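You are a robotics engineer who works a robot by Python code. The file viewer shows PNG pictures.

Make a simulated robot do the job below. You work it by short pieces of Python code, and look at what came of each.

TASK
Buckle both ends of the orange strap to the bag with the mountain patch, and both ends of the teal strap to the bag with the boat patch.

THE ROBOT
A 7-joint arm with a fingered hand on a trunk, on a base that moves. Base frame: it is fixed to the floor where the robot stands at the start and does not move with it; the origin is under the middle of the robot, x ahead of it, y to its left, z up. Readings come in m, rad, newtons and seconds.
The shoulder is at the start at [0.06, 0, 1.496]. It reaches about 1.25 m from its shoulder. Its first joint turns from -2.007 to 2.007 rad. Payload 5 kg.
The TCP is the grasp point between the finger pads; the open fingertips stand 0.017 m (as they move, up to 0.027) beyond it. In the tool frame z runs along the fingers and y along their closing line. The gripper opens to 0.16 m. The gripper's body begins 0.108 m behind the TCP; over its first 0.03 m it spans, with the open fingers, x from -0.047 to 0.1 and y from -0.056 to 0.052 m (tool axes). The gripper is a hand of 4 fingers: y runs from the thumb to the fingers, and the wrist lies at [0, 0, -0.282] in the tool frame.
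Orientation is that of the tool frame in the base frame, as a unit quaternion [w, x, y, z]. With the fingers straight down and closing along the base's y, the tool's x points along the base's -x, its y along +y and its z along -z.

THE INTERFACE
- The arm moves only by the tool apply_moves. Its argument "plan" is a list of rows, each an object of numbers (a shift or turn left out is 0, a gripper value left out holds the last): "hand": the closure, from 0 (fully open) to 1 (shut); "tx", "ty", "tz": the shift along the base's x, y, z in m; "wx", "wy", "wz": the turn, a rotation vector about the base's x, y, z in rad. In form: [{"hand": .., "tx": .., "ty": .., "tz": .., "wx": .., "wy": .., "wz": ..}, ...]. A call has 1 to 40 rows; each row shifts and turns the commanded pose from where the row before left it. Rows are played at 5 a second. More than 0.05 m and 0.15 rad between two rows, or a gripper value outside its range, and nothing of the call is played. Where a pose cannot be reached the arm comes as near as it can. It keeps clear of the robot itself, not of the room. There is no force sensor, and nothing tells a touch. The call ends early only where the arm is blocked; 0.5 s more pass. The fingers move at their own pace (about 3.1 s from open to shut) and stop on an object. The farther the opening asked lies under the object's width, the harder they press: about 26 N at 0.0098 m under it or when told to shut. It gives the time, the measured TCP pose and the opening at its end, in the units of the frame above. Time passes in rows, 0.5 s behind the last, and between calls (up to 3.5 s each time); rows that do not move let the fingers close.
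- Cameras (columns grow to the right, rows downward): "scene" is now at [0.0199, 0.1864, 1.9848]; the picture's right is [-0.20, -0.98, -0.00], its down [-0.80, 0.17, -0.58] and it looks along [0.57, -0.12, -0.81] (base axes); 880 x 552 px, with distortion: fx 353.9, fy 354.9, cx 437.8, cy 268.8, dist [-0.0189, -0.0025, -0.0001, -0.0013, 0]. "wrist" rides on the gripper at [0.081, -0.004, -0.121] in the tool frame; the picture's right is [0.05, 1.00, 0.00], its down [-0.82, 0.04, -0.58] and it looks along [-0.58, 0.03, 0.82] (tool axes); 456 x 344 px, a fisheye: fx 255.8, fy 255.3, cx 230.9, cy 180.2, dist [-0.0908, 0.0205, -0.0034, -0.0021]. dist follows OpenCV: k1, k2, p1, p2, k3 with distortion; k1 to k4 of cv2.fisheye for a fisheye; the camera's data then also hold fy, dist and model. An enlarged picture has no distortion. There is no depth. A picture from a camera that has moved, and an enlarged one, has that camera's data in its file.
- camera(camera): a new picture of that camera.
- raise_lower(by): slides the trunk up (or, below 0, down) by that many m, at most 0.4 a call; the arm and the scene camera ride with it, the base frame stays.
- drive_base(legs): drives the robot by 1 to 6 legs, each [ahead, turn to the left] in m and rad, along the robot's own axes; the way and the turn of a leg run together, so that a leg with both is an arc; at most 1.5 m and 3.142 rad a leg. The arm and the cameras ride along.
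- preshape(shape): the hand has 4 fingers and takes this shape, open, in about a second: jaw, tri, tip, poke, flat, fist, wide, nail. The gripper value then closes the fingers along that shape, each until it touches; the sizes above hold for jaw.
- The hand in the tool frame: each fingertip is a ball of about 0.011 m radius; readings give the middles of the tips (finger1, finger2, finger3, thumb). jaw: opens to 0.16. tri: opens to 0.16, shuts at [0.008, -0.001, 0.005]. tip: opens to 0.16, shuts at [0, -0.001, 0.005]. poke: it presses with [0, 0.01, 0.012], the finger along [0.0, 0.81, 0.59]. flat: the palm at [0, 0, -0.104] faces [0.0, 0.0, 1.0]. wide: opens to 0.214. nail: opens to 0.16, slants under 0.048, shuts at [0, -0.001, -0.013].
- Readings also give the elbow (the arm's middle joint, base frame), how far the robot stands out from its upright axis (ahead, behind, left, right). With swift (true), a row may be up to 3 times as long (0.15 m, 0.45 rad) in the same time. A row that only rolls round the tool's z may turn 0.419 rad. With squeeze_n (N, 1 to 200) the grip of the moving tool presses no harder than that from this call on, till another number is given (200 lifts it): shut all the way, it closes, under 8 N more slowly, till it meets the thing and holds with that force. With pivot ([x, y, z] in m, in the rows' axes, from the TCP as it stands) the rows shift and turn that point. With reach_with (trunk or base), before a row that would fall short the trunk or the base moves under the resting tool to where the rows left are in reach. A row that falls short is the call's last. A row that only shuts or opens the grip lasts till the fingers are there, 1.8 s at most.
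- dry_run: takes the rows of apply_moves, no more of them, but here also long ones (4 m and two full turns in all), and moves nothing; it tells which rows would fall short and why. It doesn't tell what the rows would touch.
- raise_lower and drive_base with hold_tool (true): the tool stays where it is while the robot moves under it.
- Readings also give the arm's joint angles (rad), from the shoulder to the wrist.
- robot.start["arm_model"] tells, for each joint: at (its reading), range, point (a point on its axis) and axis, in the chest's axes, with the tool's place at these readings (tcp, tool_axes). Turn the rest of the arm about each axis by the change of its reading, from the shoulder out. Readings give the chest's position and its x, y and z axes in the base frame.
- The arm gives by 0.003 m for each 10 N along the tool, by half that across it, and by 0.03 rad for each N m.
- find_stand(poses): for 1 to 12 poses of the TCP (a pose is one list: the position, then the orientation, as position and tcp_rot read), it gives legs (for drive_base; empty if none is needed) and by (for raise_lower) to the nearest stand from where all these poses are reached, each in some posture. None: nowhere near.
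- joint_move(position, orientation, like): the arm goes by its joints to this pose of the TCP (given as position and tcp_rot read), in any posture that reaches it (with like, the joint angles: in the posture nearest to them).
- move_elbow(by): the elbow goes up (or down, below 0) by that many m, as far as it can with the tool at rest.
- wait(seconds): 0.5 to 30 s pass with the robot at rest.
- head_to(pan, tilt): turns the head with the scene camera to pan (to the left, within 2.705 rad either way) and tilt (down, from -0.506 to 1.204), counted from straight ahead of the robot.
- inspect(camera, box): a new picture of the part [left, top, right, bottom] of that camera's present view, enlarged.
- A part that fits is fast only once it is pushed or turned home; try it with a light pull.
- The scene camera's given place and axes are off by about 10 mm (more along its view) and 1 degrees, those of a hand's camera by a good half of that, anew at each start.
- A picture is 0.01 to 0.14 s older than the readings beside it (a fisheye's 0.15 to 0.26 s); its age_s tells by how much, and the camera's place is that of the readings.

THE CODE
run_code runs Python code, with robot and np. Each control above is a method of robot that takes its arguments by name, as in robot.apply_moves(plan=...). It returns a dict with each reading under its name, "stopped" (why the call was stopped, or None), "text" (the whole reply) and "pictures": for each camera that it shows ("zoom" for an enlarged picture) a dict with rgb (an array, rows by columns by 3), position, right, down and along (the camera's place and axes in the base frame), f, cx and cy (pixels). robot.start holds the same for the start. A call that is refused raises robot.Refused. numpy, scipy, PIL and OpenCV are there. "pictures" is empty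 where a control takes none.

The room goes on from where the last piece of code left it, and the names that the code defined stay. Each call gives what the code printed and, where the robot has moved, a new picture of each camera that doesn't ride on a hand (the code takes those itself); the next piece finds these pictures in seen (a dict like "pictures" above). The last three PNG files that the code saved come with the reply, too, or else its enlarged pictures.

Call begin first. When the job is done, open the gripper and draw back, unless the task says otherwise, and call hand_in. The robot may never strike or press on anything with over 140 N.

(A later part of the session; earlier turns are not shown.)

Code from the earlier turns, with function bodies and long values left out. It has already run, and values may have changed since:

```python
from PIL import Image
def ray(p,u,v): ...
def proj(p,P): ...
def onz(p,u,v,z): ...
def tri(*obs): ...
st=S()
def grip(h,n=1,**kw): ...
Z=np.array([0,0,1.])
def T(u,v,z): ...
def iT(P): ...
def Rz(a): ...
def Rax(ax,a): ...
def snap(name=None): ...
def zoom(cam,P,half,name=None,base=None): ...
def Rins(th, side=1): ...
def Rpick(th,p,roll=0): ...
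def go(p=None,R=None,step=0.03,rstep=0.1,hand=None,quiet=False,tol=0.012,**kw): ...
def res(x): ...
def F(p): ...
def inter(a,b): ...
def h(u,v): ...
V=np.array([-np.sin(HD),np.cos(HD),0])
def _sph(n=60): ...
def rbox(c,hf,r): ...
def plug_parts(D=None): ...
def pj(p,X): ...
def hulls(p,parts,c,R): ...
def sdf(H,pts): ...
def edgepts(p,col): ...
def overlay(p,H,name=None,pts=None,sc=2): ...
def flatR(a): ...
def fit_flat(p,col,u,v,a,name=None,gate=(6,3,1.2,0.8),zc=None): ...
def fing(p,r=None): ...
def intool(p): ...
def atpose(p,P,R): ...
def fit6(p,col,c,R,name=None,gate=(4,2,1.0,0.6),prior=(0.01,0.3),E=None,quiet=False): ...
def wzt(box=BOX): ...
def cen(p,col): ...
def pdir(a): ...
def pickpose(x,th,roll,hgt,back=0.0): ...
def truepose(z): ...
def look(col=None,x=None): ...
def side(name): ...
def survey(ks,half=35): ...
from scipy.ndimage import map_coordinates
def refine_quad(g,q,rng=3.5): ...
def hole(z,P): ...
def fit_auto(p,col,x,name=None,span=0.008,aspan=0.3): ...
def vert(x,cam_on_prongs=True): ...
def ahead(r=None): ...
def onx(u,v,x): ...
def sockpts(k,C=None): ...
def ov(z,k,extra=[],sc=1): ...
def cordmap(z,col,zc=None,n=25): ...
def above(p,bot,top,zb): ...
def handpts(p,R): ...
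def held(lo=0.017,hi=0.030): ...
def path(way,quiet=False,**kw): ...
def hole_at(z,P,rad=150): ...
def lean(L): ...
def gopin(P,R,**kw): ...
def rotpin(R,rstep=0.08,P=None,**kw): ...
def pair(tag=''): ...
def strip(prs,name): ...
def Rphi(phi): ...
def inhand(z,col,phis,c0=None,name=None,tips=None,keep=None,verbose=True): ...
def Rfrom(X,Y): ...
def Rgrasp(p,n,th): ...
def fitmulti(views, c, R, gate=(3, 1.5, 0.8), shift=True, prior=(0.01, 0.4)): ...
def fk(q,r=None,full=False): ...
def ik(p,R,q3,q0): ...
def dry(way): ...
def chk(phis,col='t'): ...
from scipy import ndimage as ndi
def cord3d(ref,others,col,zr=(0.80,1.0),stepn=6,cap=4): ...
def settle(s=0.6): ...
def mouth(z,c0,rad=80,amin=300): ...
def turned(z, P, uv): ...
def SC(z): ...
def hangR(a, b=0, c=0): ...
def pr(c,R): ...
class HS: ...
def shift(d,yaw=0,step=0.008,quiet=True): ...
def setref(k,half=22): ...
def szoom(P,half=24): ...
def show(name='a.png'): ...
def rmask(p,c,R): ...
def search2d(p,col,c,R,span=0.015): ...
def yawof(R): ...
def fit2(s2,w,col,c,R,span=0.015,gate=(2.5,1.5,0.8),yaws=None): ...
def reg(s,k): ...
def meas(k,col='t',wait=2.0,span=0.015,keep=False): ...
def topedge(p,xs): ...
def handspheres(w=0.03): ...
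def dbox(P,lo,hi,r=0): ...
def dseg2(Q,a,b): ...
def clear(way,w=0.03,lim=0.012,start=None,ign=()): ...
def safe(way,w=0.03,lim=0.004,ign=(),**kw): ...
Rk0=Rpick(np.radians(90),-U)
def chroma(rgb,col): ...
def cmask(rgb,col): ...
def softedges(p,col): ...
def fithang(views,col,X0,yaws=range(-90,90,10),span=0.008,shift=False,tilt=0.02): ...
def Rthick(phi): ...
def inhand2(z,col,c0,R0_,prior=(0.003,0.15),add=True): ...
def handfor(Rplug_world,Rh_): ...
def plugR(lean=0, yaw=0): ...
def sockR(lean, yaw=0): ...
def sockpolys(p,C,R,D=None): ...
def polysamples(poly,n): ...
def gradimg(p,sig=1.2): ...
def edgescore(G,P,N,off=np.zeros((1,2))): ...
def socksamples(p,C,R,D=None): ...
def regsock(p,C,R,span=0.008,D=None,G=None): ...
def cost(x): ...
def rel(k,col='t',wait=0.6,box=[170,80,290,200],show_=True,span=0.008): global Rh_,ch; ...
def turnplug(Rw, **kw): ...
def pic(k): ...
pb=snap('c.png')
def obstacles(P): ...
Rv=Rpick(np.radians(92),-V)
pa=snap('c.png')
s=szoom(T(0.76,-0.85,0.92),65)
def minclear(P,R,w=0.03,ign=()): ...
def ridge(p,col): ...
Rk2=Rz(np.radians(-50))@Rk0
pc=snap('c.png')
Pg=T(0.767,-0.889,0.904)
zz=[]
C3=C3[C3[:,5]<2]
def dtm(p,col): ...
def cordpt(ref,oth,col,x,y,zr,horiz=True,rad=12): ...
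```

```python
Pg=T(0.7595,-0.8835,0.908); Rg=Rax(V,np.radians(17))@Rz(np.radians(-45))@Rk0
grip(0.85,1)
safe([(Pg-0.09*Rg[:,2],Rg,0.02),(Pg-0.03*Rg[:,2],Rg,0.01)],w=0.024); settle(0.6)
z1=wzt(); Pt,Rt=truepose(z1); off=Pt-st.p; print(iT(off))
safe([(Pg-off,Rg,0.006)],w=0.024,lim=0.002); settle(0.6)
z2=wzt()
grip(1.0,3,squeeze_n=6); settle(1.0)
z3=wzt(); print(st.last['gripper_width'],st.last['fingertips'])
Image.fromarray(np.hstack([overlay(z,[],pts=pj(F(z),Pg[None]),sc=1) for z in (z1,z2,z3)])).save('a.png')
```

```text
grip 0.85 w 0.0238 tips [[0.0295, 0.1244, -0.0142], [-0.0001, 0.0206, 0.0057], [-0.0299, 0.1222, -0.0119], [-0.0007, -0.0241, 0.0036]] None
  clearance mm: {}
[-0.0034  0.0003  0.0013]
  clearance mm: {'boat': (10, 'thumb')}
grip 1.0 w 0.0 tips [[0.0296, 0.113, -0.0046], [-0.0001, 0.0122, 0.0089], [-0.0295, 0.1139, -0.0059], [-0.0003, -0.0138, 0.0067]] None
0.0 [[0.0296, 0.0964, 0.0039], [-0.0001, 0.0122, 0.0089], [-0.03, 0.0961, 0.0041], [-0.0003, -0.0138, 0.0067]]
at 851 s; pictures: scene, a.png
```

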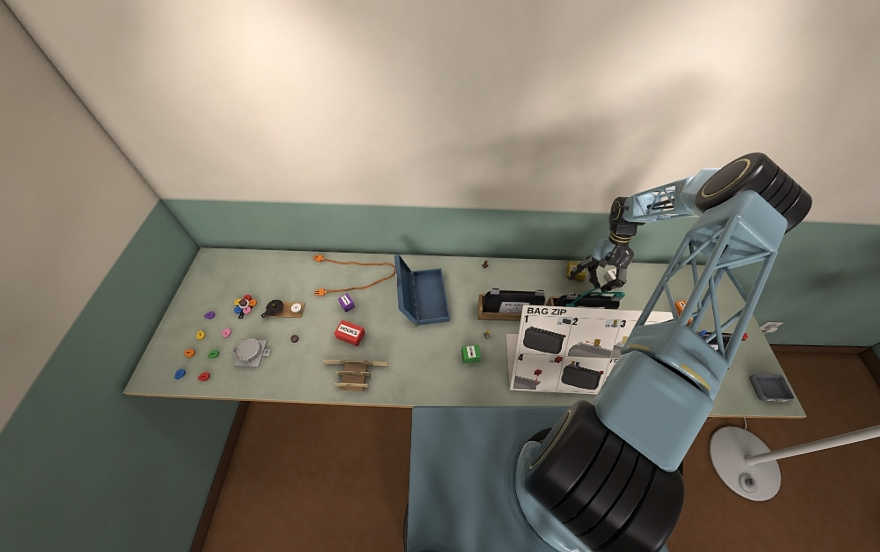

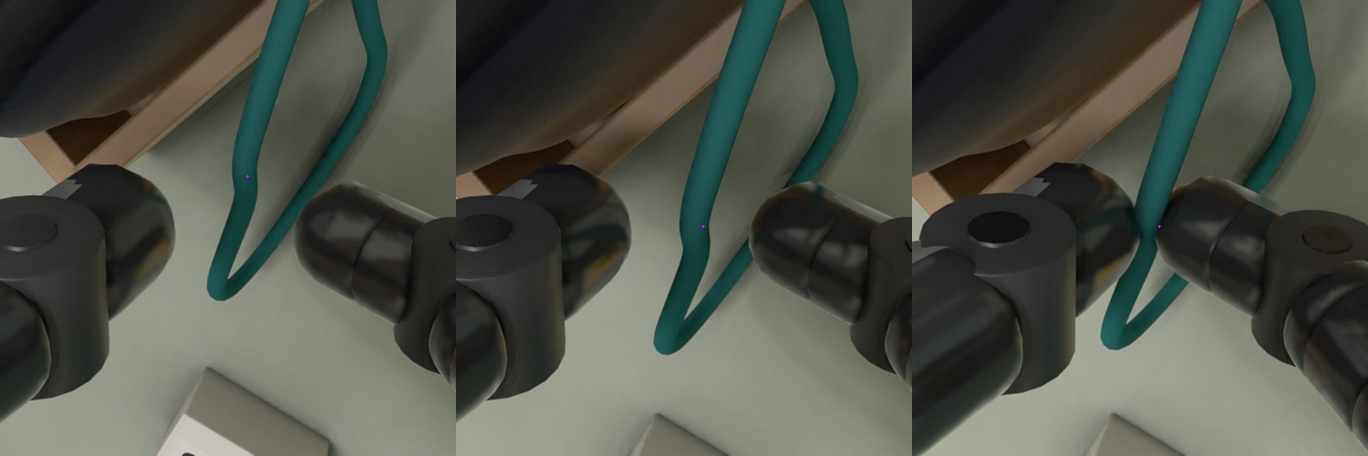

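```python
Rn=Rax(V,np.radians(10))@Rz(np.radians(-15))@Rk0
safe([(T(0.768,-0.875,0.918)-off,Rg,0.006),(T(0.778,-0.83,0.922)-off,Rn,0.008),(T(0.775,-0.795,0.922)-off,Rn,0.008)],w=0.006); settle(0.8)
print(st.last['fingertips']); snap('c.png'); s=szoom(T(0.74,-0.80,0.93),60); Image.fromarray(s['rgb']).save('b.png')
```

```text
clearance mm: {}
[[0.0295, 0.0939, 0.0048], [-0.0001, 0.0122, 0.0089], [-0.0305, 0.0946, 0.0038], [-0.0003, -0.0138, 0.0067]]
at 857 s; pictures: scene, c.png, b.png
```

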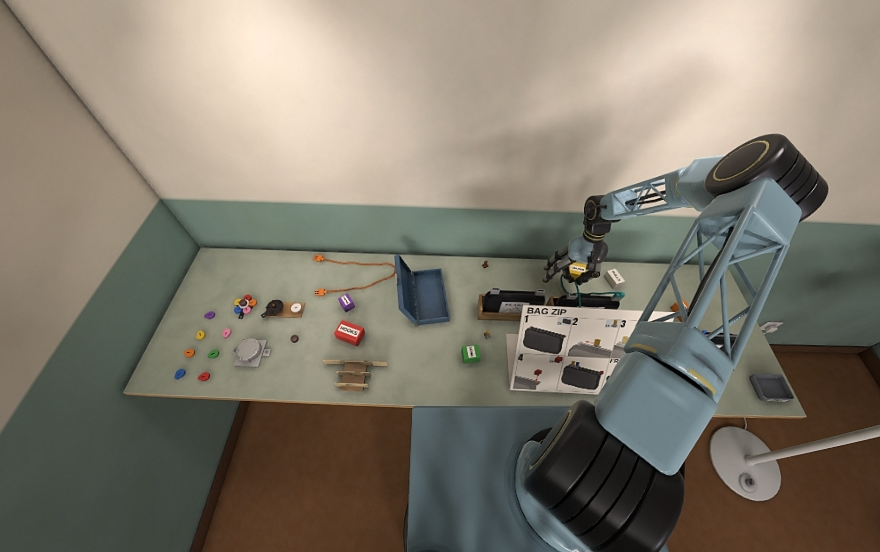

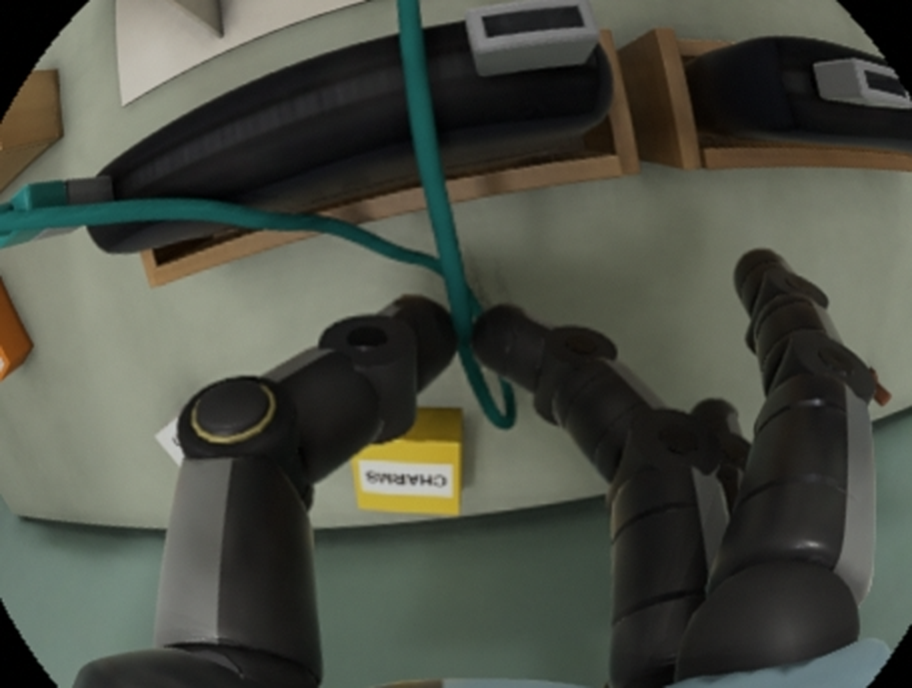

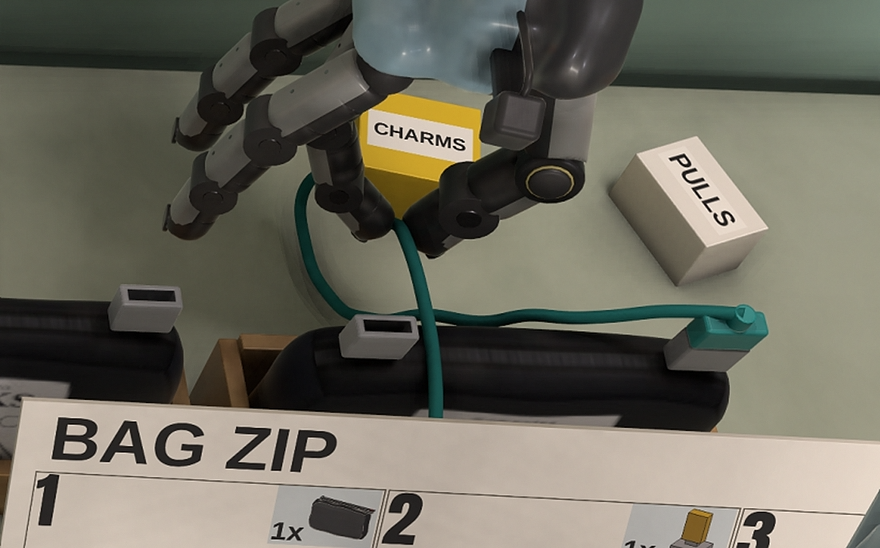

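```python
Rn2=Rax(V,np.radians(10))@Rz(np.radians(-34))@Rk0
safe([(T(0.771,-0.818,0.917)-off,Rn2,0.005)],w=0.024); settle(0.6)
w1=snap()
grip(0.85,2); settle(1.0)
w2=snap()
safe([(T(0.785,-0.818,1.0),Rn2,0.012),(T(0.80,-0.82,1.08),Rk0,0.03),(T(0.77,-0.81,1.09),Rv,0.03)],w=0.024); settle(0.8)
pa=snap('c.png'); za=zoom('wrist',T(0.65,-0.765,0.91),45); s=szoom(T(0.74,-0.80,0.93),60); Image.fromarray(s['rgb']).save('b.png')
Image.fromarray(np.hstack([w1['rgb'],w2['rgb'],za['rgb'][56:400]])).save('a.png')
```

```text
clearance mm: {}
grip 0.85 w 0.0246 tips [[0.0305, 0.1252, -0.0154], [-0.0008, 0.0234, 0.0057], [-0.0299, 0.1243, -0.0153], [-0.0008, -0.0252, 0.0045]] None
  clearance mm: {}
at 869 s; pictures: scene, c.png, b.png, a.png
```

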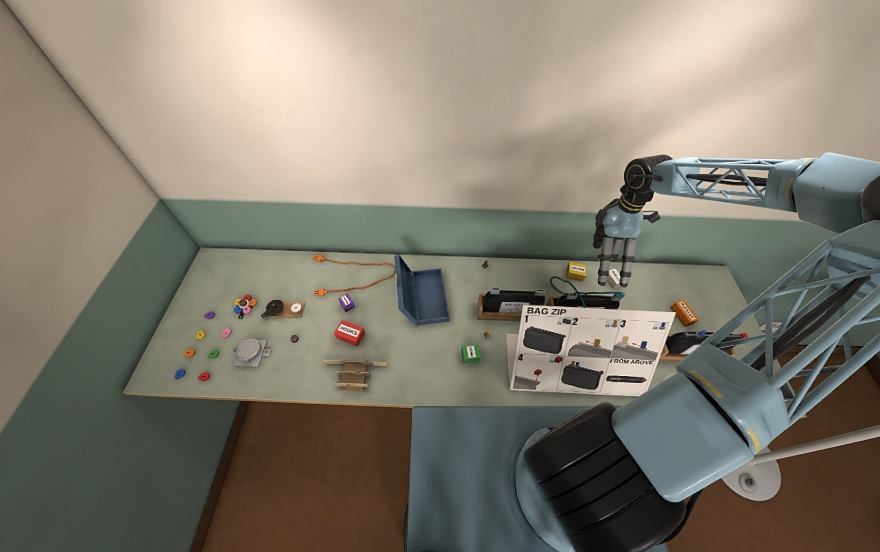

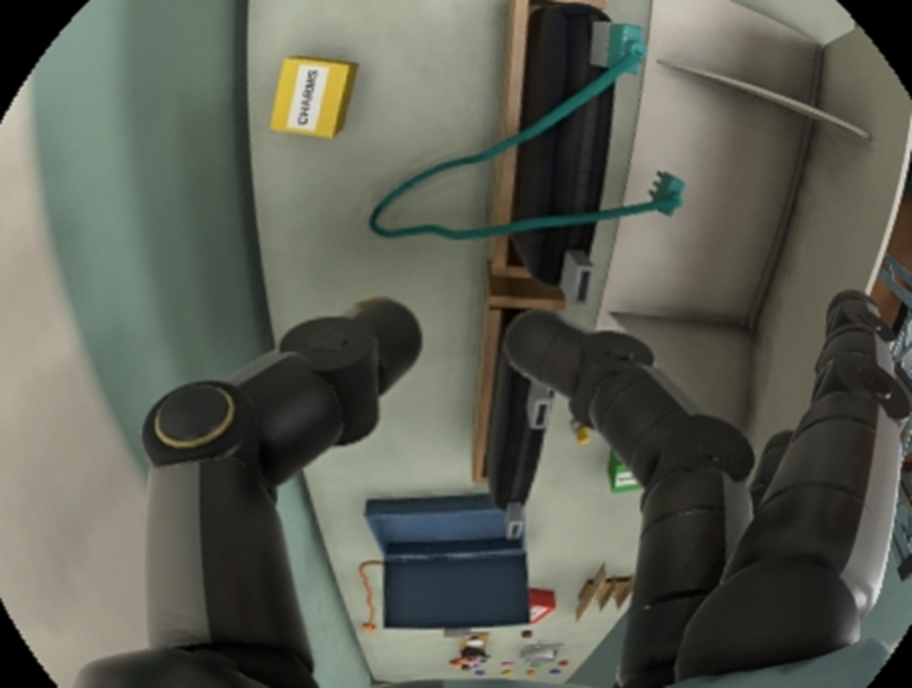

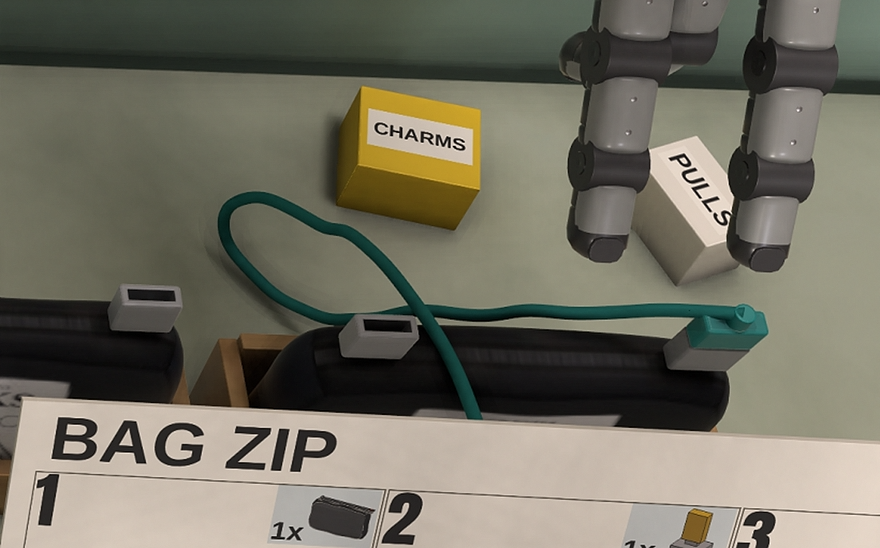

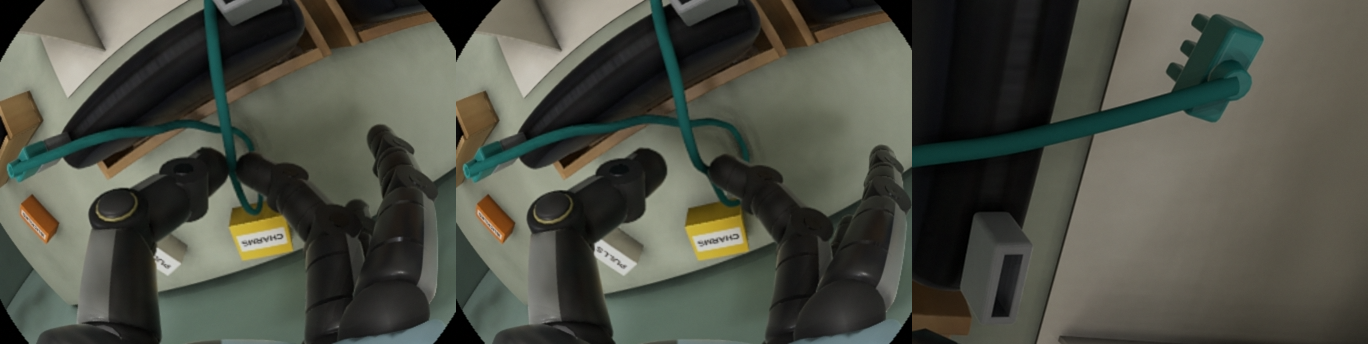

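```python
Ro=Rpick(np.radians(90),-V)
dry([(T(0.80,-0.60,1.12),Ro),(T(0.82,-0.10,1.10),Ro),(T(0.83,0.0,1.02),Ro),(T(0.83,-0.04,0.82),Ro)])
dry([(T(0.80,-0.60,1.12),Ro),(T(0.82,-0.10,1.10),Rk0),(T(0.83,-0.06,0.82),Rk0)])
dry([(T(0.80,-0.60,1.12),Ro),(T(0.82,-0.10,1.10),Rins(0)),(T(0.83,0.0,0.82),Rins(0))])
s=szoom(T(0.82,-0.03,0.8),75); Image.fromarray(s['rgb']).save('b.png')
```

```text
5 every row is in reach
fingertips at the last pose, as now bent (base frame): [[0.701, 0.085, 0.836], [0.794, 0.137, 0.815], [0.688, 0.144, 0.836], [0.841, 0.147, 0.817]]
4 every row is in reach
fingertips at the last pose, as now bent (base frame): [[0.764, 0.238, 0.836], [0.816, 0.145, 0.815], [0.823, 0.251, 0.836], [0.827, 0.098, 0.817]]
4 every row is in reach
fingertips at the last pose, as now bent (base frame): [[0.865, 0.065, 0.836], [0.813, 0.158, 0.815], [0.806, 0.052, 0.836], [0.802, 0.205, 0.817]]
at 869 s; pictures: scene, b.png
```

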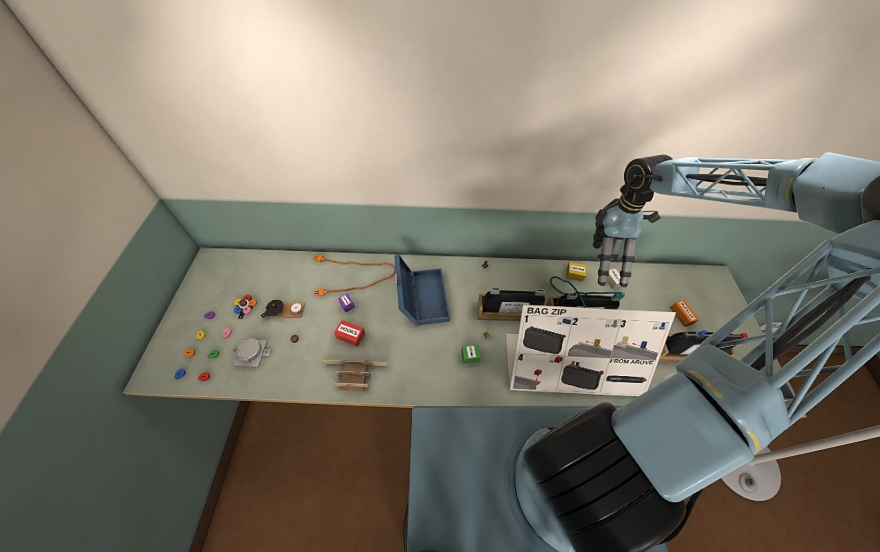

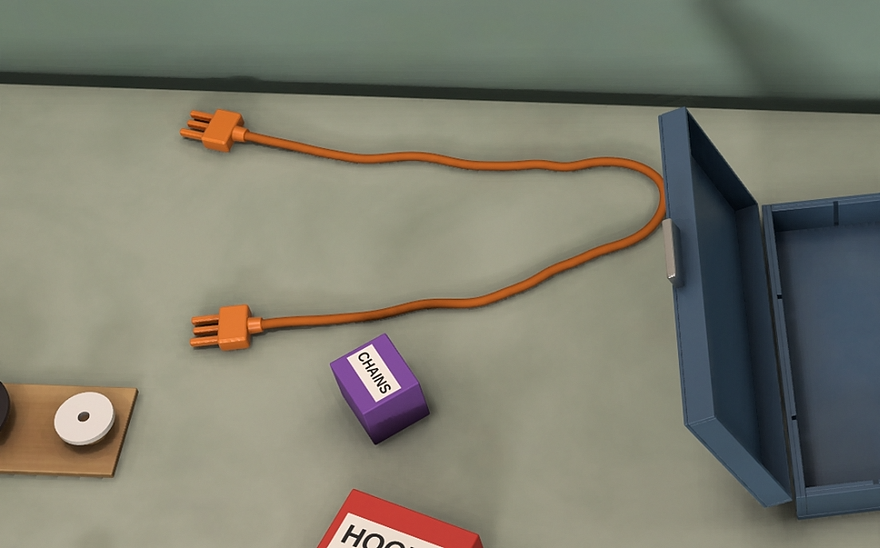

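```python
Rn=Rz(np.radians(-65))@Rk0
dry([(T(0.80,-0.60,1.14),Ro),(T(0.80,-0.10,1.12),Rk0),(T(0.80,-0.05,1.0),Rn),(T(0.80,-0.055,0.80),Rn)])
safe([(T(0.80,-0.60,1.14),Ro,0.04),(T(0.80,-0.10,1.12),Rk0,0.04),(T(0.82,-0.06,1.02),Rk0,0.03)],w=0.024); settle(0.6)
p1=snap('a.png'); print(st.last['joint angles'])
safe([(T(0.80,-0.07,0.98),Rn,0.03)],w=0.024); settle(0.6); print(st.last['joint angles'])
p2=snap('c.png')
```

```text
6 would fall short: row 5, 6 (row 5: joint 5, 7 at its end (1 is at the shoulder); short by 0.055 m and 0.489 rad; another posture of the arm reaches the last pose; with reach_with the robot looks for a place from which the rows are in reach)
fingertips at the last pose, as now bent (base frame): [[0.872, 0.221, 0.816], [0.809, 0.135, 0.795], [0.908, 0.173, 0.816], [0.771, 0.105, 0.797]]
  clearance mm: {}
[-0.241, 1.216, 0.642, 1.237, 2.363, -0.93, 2.625]
  clearance mm: {}
time: 877.0
position: [0.8057, 0.1113, 1.0022]
tcp_rot: [-0.002, 0.217, 0.976, 0.0]
gripper_width: 0.0245
shape: tip
fingertips: [[0.0305, 0.1252, -0.0154], [-0.0008, 0.0234, 0.0057], [-0.0301, 0.1248, -0.0149], [-0.0008, -0.0252, 0.0045]]
joint angles: [-0.452, 1.138, 0.223, 1.267, 2.85, -0.768, 3.021]
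elbow: [0.6111, -0.1795, 1.585]
out of reach, approached as far as the arm can: row 7 (row 7: joint 5, 7 at its end (1 is at the shoulder); short by 0.004 m and 0.105 rad)
joints allow a turn about the tool's z of: [0.0, -6.283]
trunk travel left (down, up): [-0.77, 0.22]
robot x, y, heading: [0.1987, -0.5041, 0.251]
stands out: [0.861, 0.31, 0.581, 0.35]
chest position: [0.2007, -0.507, 1.4159]
chest axes: [[0.9685, 0.249, -0.0002], [-0.249, 0.9685, 0.0], [0.0002, 0.0, 1.0]]
head pan, tilt: [0.0, 0.949]
Traceback (most recent call last):
  File "code156", line 5, in <module>
    safe([(T(0.80,-0.07,0.98),Rn,0.03)],w=0.024); settle(0.6); print(st.last['joint angles'])
    ~~~~^^^^^^^^^^^^^^^^^^^^^^^^^^^^^^^^^^^^^^^^
  File "code126", line 6, in safe
    if ang>0.15: rotpin(R,rstep=min(0.12,ang/max(1,np.linalg.norm(P-st.p-st.R@PIN)/stp)),P=P,quiet=True,**kw)
                 ~~~~~~^^^^^^^^^^^^^^^^^^^^^^^^^^^^^^^^^^^^^^^^^^^^^^^^^^^^^^^^^^^^^^^^^^^^^^^^^^^^^^^^^^^^^^
  File "code64", line 11, in rotpin
    return path(way,**kw)
  File "code61", line 12, in path
    print(r['text']); sync(r); st.last=r; raise RuntimeError('stopped/short')
                                          ^^^^^^^^^^^^^^^^^^^^^^^^^^^^^^^^^^^
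RuntimeError: stopped/short
at 877 s; pictures: scene, a.png
```

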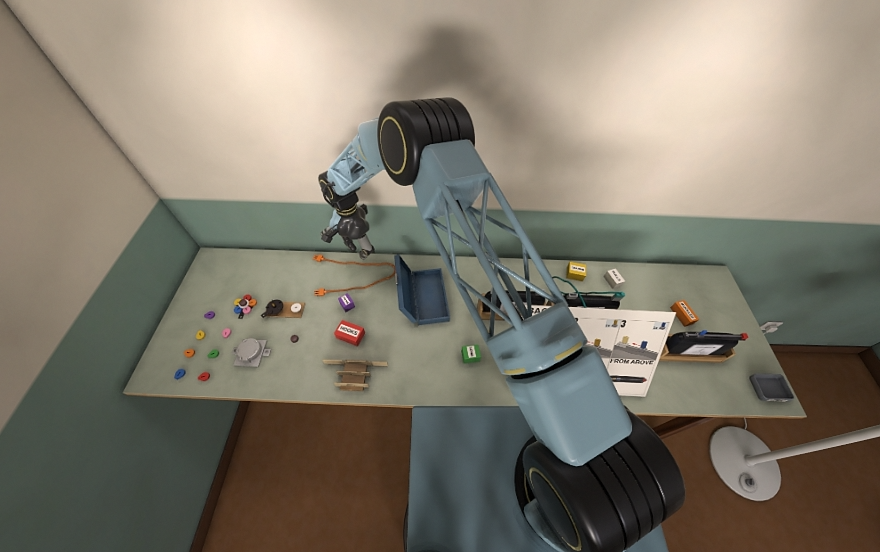

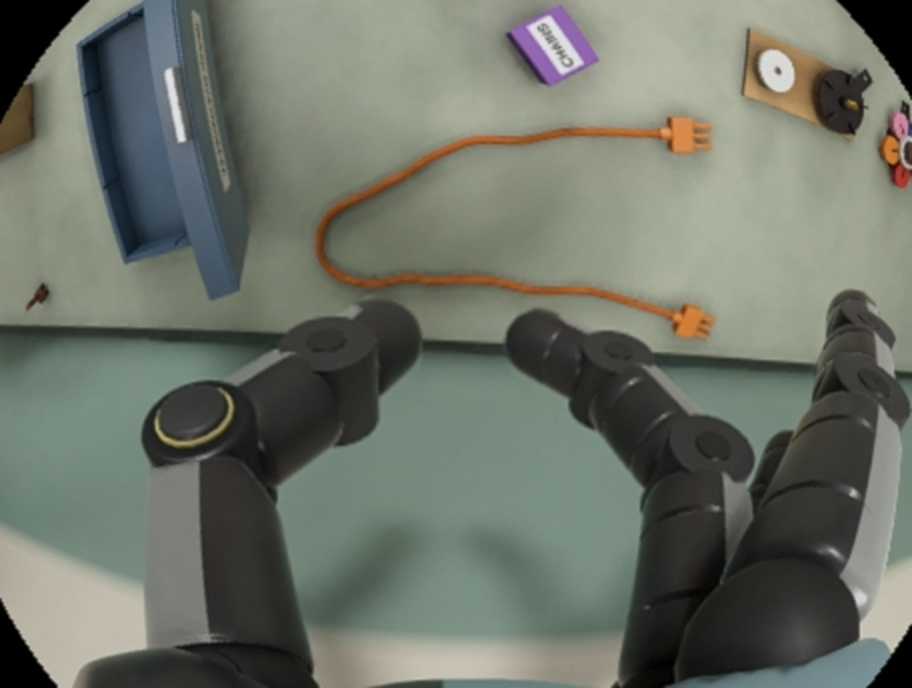

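```python
pts=[(660,134),(600,132),(540,137),(470,143),(435,157),(400,176),(365,195),(335,212),(321,245),(335,275),(370,285),(440,281),(520,289),(600,294),(672,315)]
W=np.array([iT(onz(F(p1),*h(*q),0.801)) for q in pts]); L=np.r_[0,np.cumsum(np.linalg.norm(np.diff(W,axis=0),axis=1))]; print(np.round(np.c_[W,L],3))
Rn=Rz(np.radians(28))@Ro
dry([(T(0.80,-0.05,1.04),Rk0),(T(0.80,-0.05,1.04),Ro),(T(0.80,-0.05,1.0),Rn),(T(0.805,-0.07,0.80),Rn),(T(0.805,-0.07,1.40),Rn),(T(0.75,-0.60,1.40),Rins(0)),(T(0.78,-0.60,0.93),Rins(0))])
safe([(T(0.80,-0.05,1.04),Rk0,0.03),(T(0.80,-0.05,1.04),Ro,0.03),(T(0.81,-0.09,1.02),Rn,0.03)],w=0.024); settle(0.6); print(st.last['joint angles'])
p2=snap('c.png')
```

```text
[[ 0.771  0.073  0.801  0.   ]
 [ 0.778  0.029  0.801  0.045]
 [ 0.788 -0.013  0.801  0.088]
 [ 0.797 -0.06   0.801  0.135]
 [ 0.809 -0.083  0.801  0.161]
 [ 0.824 -0.106  0.801  0.189]
 [ 0.838 -0.131  0.801  0.218]
 [ 0.852 -0.153  0.801  0.244]
 [ 0.878 -0.165  0.801  0.273]
 [ 0.903 -0.155  0.801  0.3  ]
 [ 0.911 -0.128  0.801  0.328]
 [ 0.905 -0.075  0.801  0.382]
 [ 0.907 -0.014  0.801  0.442]
 [ 0.906  0.049  0.801  0.506]
 [ 0.919  0.117  0.801  0.575]]
11 every row is in reach
fingertips at the last pose, as now bent (base frame): [[0.949, -0.528, 0.945], [0.897, -0.435, 0.924], [0.891, -0.542, 0.945], [0.887, -0.389, 0.926]]
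  clearance mm: {}
[-0.103, 1.26, 0.833, 1.332, 2.133, -0.991, 0.682]
at 884 s; pictures: scene, c.png
```

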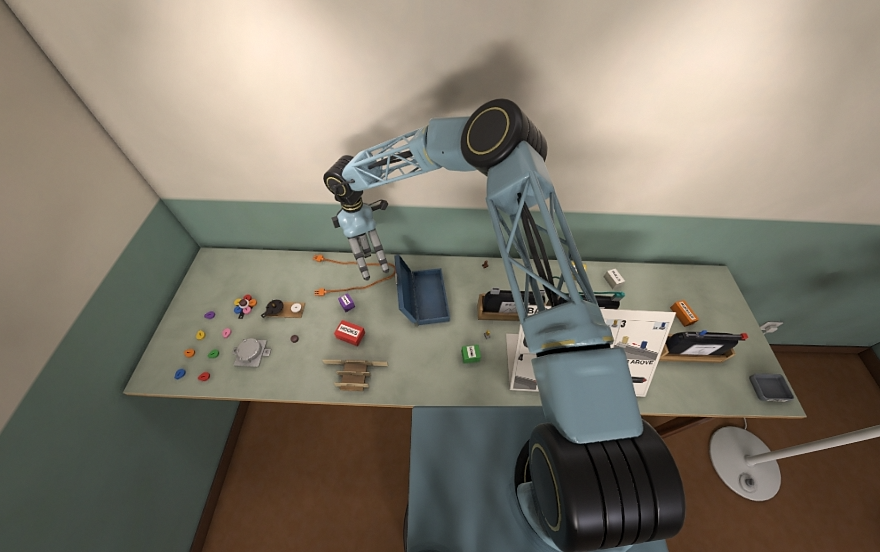

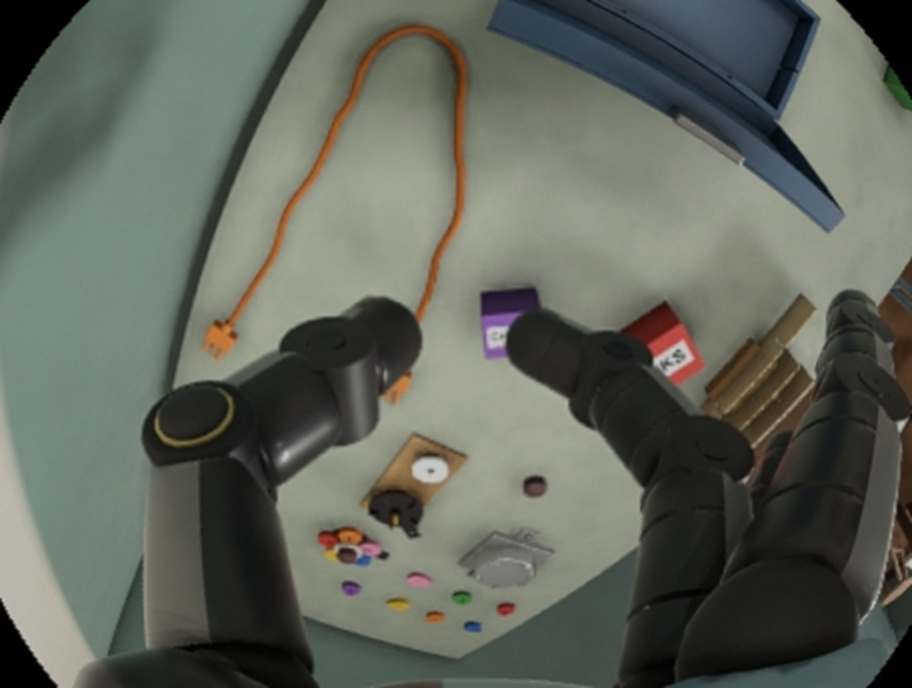

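```python
for nm,a,b in (('far top corner',(212,298),(488,30)),('far top corner2',(240,289),(499,3)),('clasp far',(178,141),(676,121)),('clasp near',(166,70),(740,163))):
    X,e=tri((F(p1),*h(*a)),(F(p2),*h(*b))); print(nm,iT(X),e)
print(iT(onz(F(p2),*h(828,231),0.91)))
print([iT(onz(F(p2),*h(*q),0.801)) for q in [(433,275),(455,225),(461,190),(459,150),(462,90)]])
r=robot.preshape(shape='nail'); st.last=r; print(r['fingertips'],r['gripper_width'])
out=[]
for hh in (0.8,0.9,1.0):
    grip(hh,2,squeeze_n=5); settle(0.5); out.append(wzt([130,80,330,280])['rgb']); print(st.last['fingertips'],st.last['gripper_width'])
Image.fromarray(np.hstack(out)).save('a.png')
```

```text
far top corner [ 0.8478 -0.1777  0.9473] [0.006, 0.006]
far top corner2 [ 0.8573 -0.1879  0.9092] [0.0037, 0.0037]
clasp far [ 0.7659 -0.1904  0.9429] [0.0028, 0.0028]
clasp near [ 0.7293 -0.1965  0.9431] [0.002, 0.002]
[ 0.6297 -0.2171  0.91  ]
[array([ 0.7877, -0.0074,  0.801 ]), array([ 0.7945, -0.0501,  0.801 ]), array([ 0.8048, -0.075 ,  0.801 ]), array([ 0.8214, -0.0994,  0.801 ]), array([ 0.8426, -0.1376,  0.801 ])]
[[0.0305, 0.1252, -0.0154], [0.0001, 0.0887, 0.0066], [-0.0301, 0.1248, -0.0149], [0.0, -0.0897, 0.0053]] 0.1603
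grip 0.8 w 0.0411 tips [[0.0307, 0.1229, -0.0132], [0.0, 0.0258, -0.0128], [-0.0299, 0.1201, -0.011], [0.0009, -0.0334, -0.0135]] None
[[0.0295, 0.1197, -0.0107], [0.0005, 0.0236, -0.0119], [-0.0297, 0.1193, -0.0103], [-0.0001, -0.0289, -0.0142]] 0.0316
grip 0.9 w 0.016 tips [[0.0295, 0.1242, -0.013], [-0.0003, 0.0182, -0.012], [-0.0311, 0.1224, -0.0132], [0.0006, -0.0218, -0.0131]] None
[[0.0298, 0.1261, -0.0154], [-0.0003, 0.0182, -0.012], [-0.03, 0.1233, -0.0125], [0.0006, -0.0218, -0.0131]] 0.016
grip 1.0 w 0.0 tips [[0.0301, 0.1178, -0.0094], [0.0002, 0.007, -0.0122], [-0.0298, 0.1129, -0.0056], [-0.0004, -0.0105, -0.0136]] None
[[0.0303, 0.1082, -0.0024], [0.0002, 0.007, -0.0122], [-0.03, 0.1083, -0.0018], [-0.0004, -0.0105, -0.0136]] 0.0
at 892 s; pictures: scene, a.png
```

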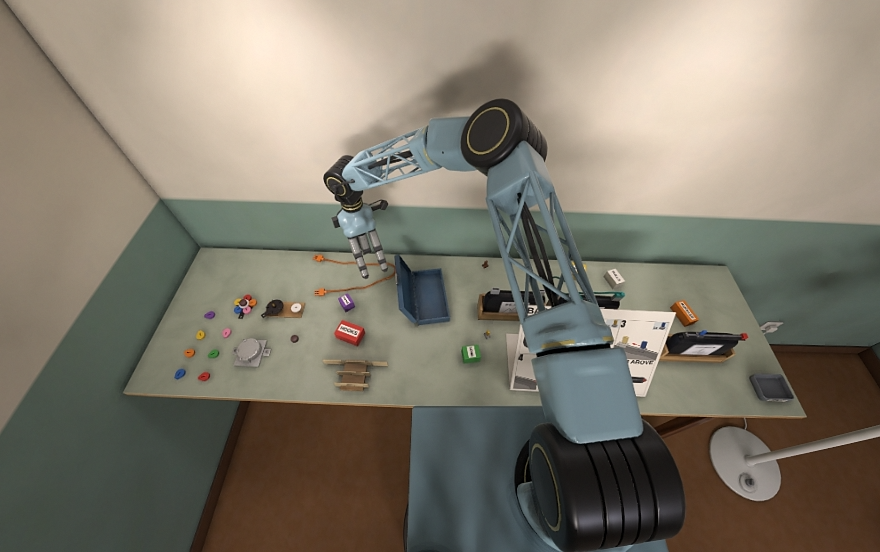

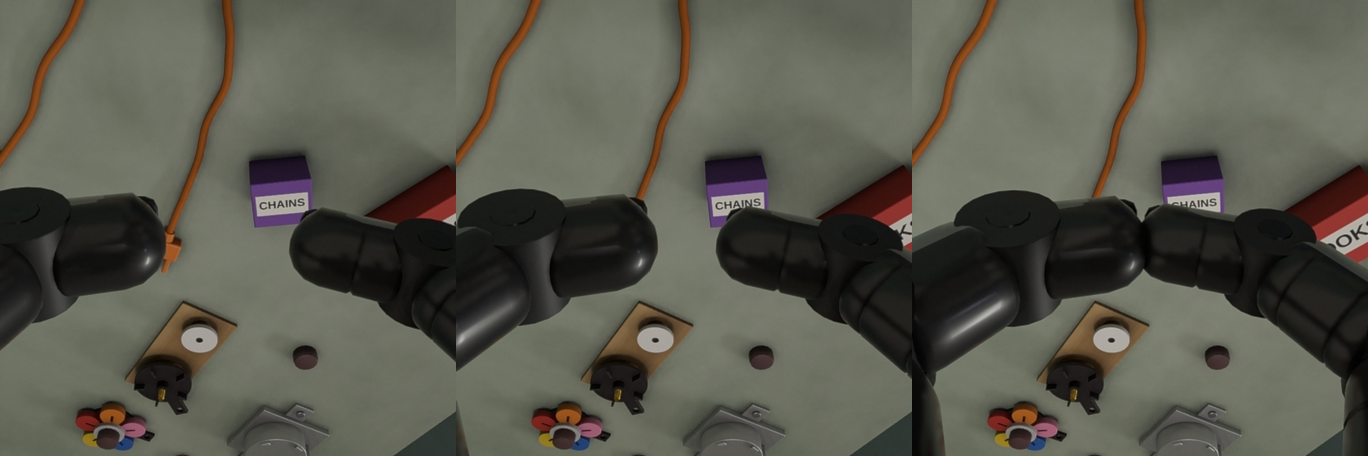

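```python
_obst2=obstacles
def obstacles(P):
    o=_obst2(P); Q=P[:,[1,2]]
    dl=np.minimum(dseg2(Q,(-0.245,0.82),(-0.180,0.945)),dseg2(Q,(-0.26,0.84),(-0.20,0.95)))
    o['bluebox']=np.minimum(dbox(P,(0.655,-0.365,0.79),(0.88,-0.24,0.84)),np.hypot(dl,np.maximum(0,np.maximum(0.64-P[:,0],P[:,0]-0.885))))
    o['chains']=dbox(P,(0.69,-0.04,0.79),(0.755,0.02,0.836)); return o
Rn=Rz(np.radians(22))@Ro; Pc=T(0.7975,-0.058,0.801)
grip(0.88,2); 
clear([(Pc+T(0,0,0.05),Rn),(Pc-0.009*Z,Rn)],w=0.03,ign=('table',),lim=0.03)
go(Pc+0.10*Z,Rn,step=0.02,quiet=True); go(Pc+0.022*Z,Rn,step=0.015,quiet=True); settle(0.6)
z1=wzt(); Pt,Rt=truepose(z1); print('true-cmd',iT(Pt-st.p))
def cordon(z,col,zc,rows):
    D=dtm(z,col); out=[]
    for y in rows:
        v=D[y]; x0=v.argmax(); xs=np.arange(max(0,x0-15),min(len(v),x0+16)); w_=np.maximum(v[xs]-0.6*v[x0],0); out.append(onz(F(z),(xs*w_).sum()/w_.sum(),y,zc))
    return np.array(out)
X=cordon(z1,'o',0.801,[20,50,80,110,140]); print(np.round((X-Pt)@Rt*1000,1)); print(st.last['fingertips'])
Image.fromarray(z1['rgb']).save('a.png'); snap('c.png');
```

```text
grip 0.88 w 0.0199 tips [[0.0299, 0.1239, -0.0151], [-0.0005, 0.0204, -0.0118], [-0.03, 0.1226, -0.0134], [0.0003, -0.0217, -0.014]] None
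  clearance mm: {'bluebox': (16, 'idle1'), 'chains': (10, 'idle3')}
true-cmd [-0.0013  0.0014 -0.0007]
[[37.6 -4.3 21.6]
 [32.1 -2.9 21.6]
 [26.3 -2.1 21.5]
 [20.2 -1.5 21.5]
 [13.8 -0.8 21.4]]
[[0.0299, 0.1239, -0.0151], [-0.0005, 0.0204, -0.0118], [-0.0302, 0.1253, -0.0153], [0.0003, -0.0217, -0.014]]
at 898 s; pictures: scene, a.png, c.png
```

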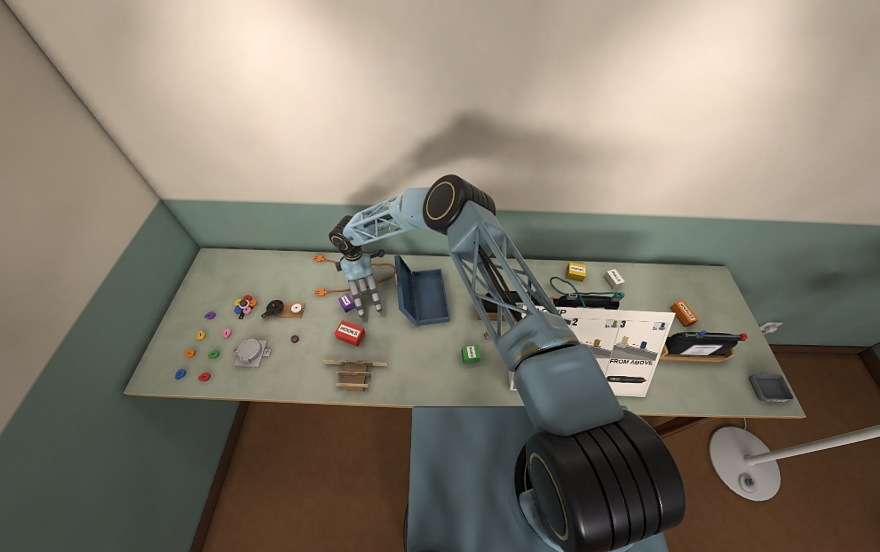

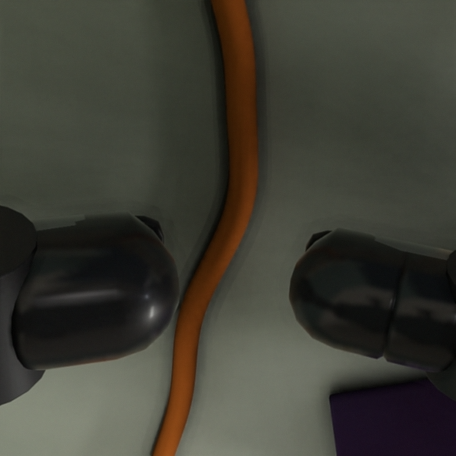

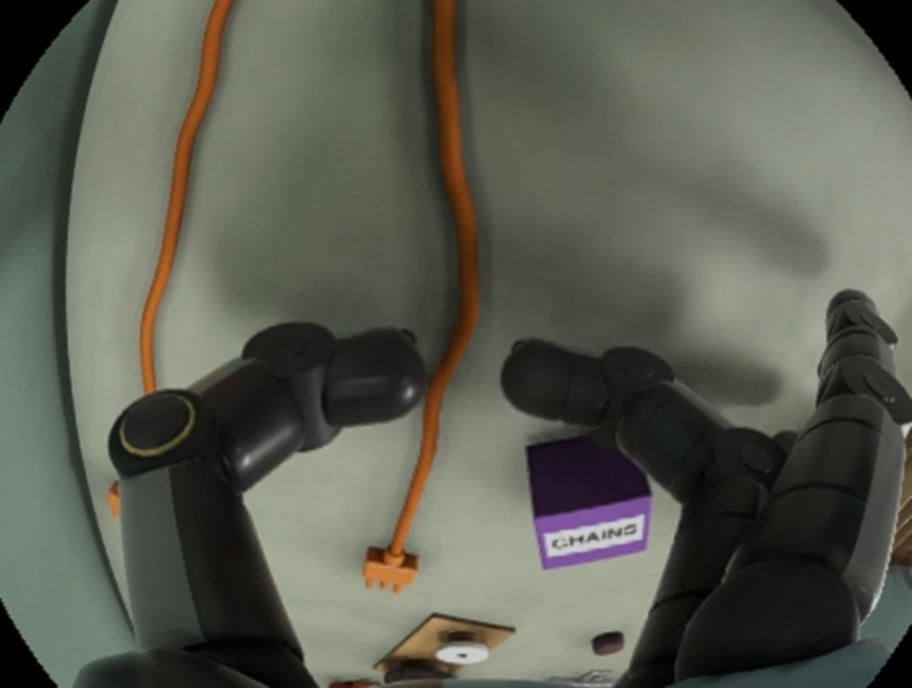

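```python
p=st.p+0.006*Rn[:,0]; p[2]=0.804; go(p,step=0.008,quiet=True); settle(0.5); e=st.last['position'][2]-st.p[2]; print(round(st.p[2],4),round(e*1000,1))
for i in range(6):
    go(st.p-0.002*Z,quiet=True); e=st.last['position'][2]-st.p[2]; print(round(st.p[2],4),round(e*1000,1),st.last['fingertips'][1],st.last['fingertips'][3])
    if e>0.0022: break
z1=wzt()
grip(1.0,1,squeeze_n=5); z2=wzt()
go(st.p+0.032*Z,step=0.008,quiet=True); settle(0.6); z3=wzt(); print(st.last['gripper_width'],st.last['fingertips'])
Image.fromarray(np.hstack([z['rgb'] for z in (z1,z2,z3)])).save('a.png'); snap('c.png');
```

```text
0.804 -0.3
0.802 -0.6 [-0.0005, 0.0204, -0.0118] [0.0003, -0.0217, -0.014]
0.8 0.6 [-0.0005, 0.0204, -0.0118] [0.0003, -0.0217, -0.014]
0.798 -0.3 [-0.0005, 0.0204, -0.0118] [0.0003, -0.0217, -0.014]
0.796 1.4 [-0.0005, 0.0204, -0.0118] [0.0003, -0.0217, -0.014]
0.794 3.4 [-0.0005, 0.0204, -0.0118] [0.0003, -0.0217, -0.014]
grip 1.0 w 0.0123 tips [[0.0299, 0.1239, -0.0151], [-0.0012, 0.0157, -0.0133], [-0.0302, 0.1253, -0.0153], [-0.0003, -0.0173, -0.0148]] None
0.0 [[0.0289, 0.1013, 0.0008], [-0.0003, 0.0083, -0.0111], [-0.03, 0.1033, 0.0003], [0.0005, -0.0125, -0.013]]
at 905 s; pictures: scene, a.png, c.png
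```

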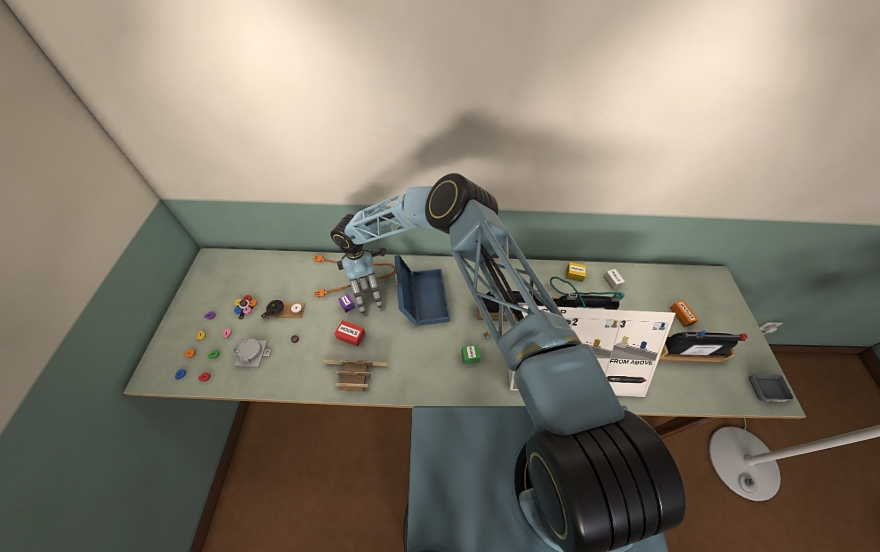

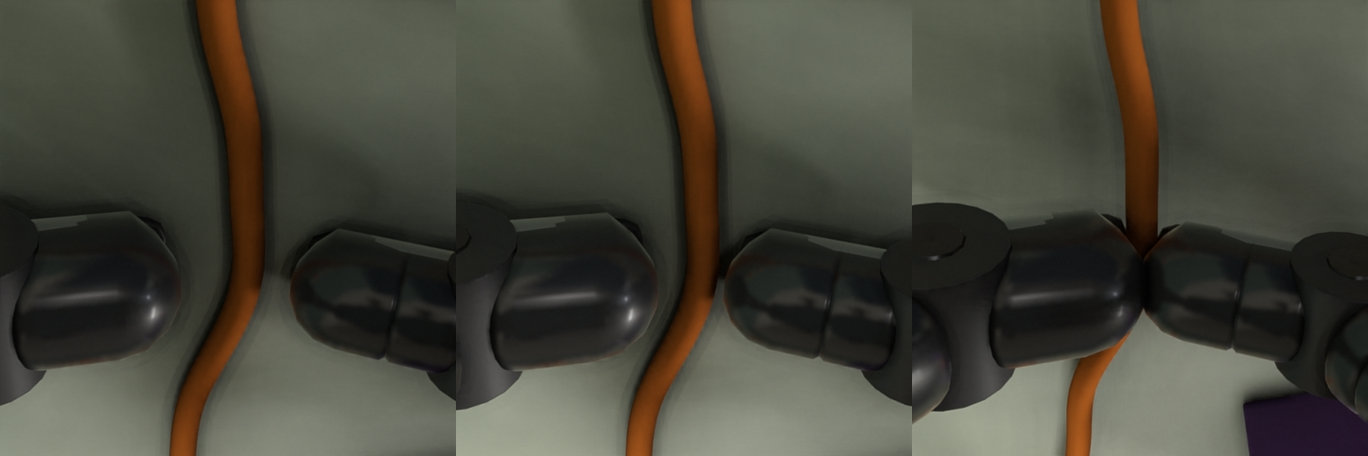

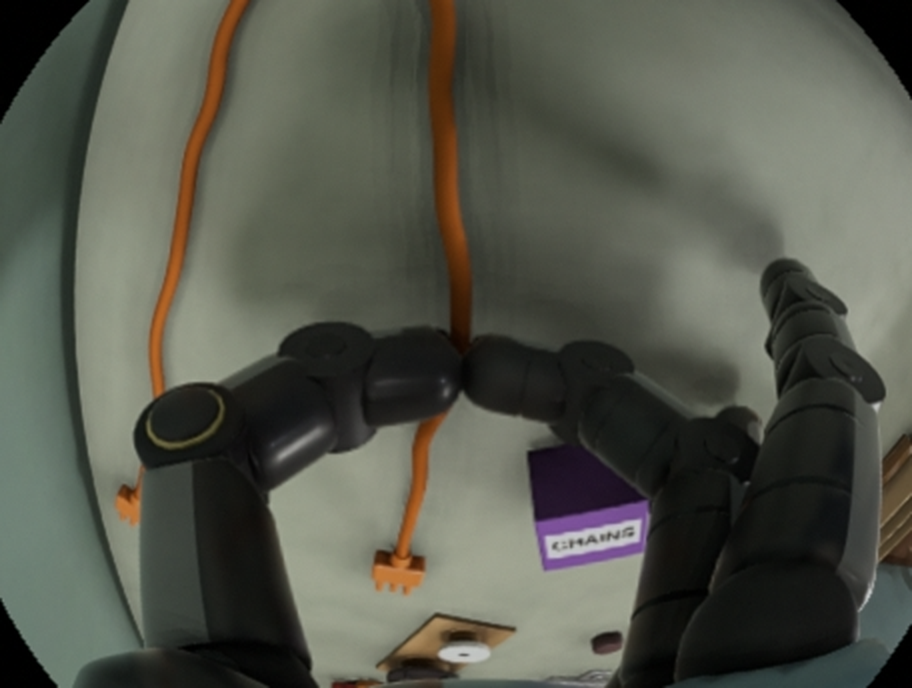

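```python
zA=wzt([205,150,257,202])
p=st.p.copy(); p[2]=0.799; go(p,step=0.008,quiet=True); grip(0.92,2); settle(0.5)
p[2]=0.7945; go(p,quiet=True); print(st.last['position'][2]-st.p[2])
grip(1.0,1,squeeze_n=8); 
for i in range(4):
    r=robot.apply_moves(plan=[dict(tz=0.0)]); st.last=r; print(r['gripper_width'],r['fingertips'])
    if r['gripper_width']<0.002: break
zB=wzt([205,150,257,202])
go(st.p+0.04*Z,step=0.008,quiet=True); settle(1.0); zC=wzt([205,150,257,202]); print(st.last['gripper_width'],st.last['fingertips'])
g=lambda im: np.clip(255*(im/255.)**0.6,0,255).astype(np.uint8)
Image.fromarray(np.hstack([g(z['rgb']) for z in (zA,zB,zC)])).save('a.png'); snap('c.png');
s=szoom(st.p,30); Image.fromarray(s['rgb']).save('b.png')
```

```text
grip 0.92 w 0.0131 tips [[0.0304, 0.1249, -0.0151], [-0.0004, 0.0171, -0.0118], [-0.0292, 0.1251, -0.0156], [0.0001, -0.0194, -0.0143]] None
0.0021999999999999797
grip 1.0 w 0.0061 tips [[0.0304, 0.1249, -0.0151], [0.0008, 0.0124, -0.0136], [-0.0301, 0.1248, -0.0154], [-0.0002, -0.0153, -0.0148]] None
0.0004 [[0.0304, 0.1249, -0.0151], [-0.0001, 0.0095, -0.011], [-0.0297, 0.1238, -0.0155], [0.0001, -0.0127, -0.0137]]
0.0 [[0.0296, 0.0935, 0.005], [-0.0002, 0.0094, -0.0109], [-0.0298, 0.095, 0.0041], [0.0001, -0.0127, -0.0137]]
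at 913 s; pictures: scene, a.png, c.png, b.png
```

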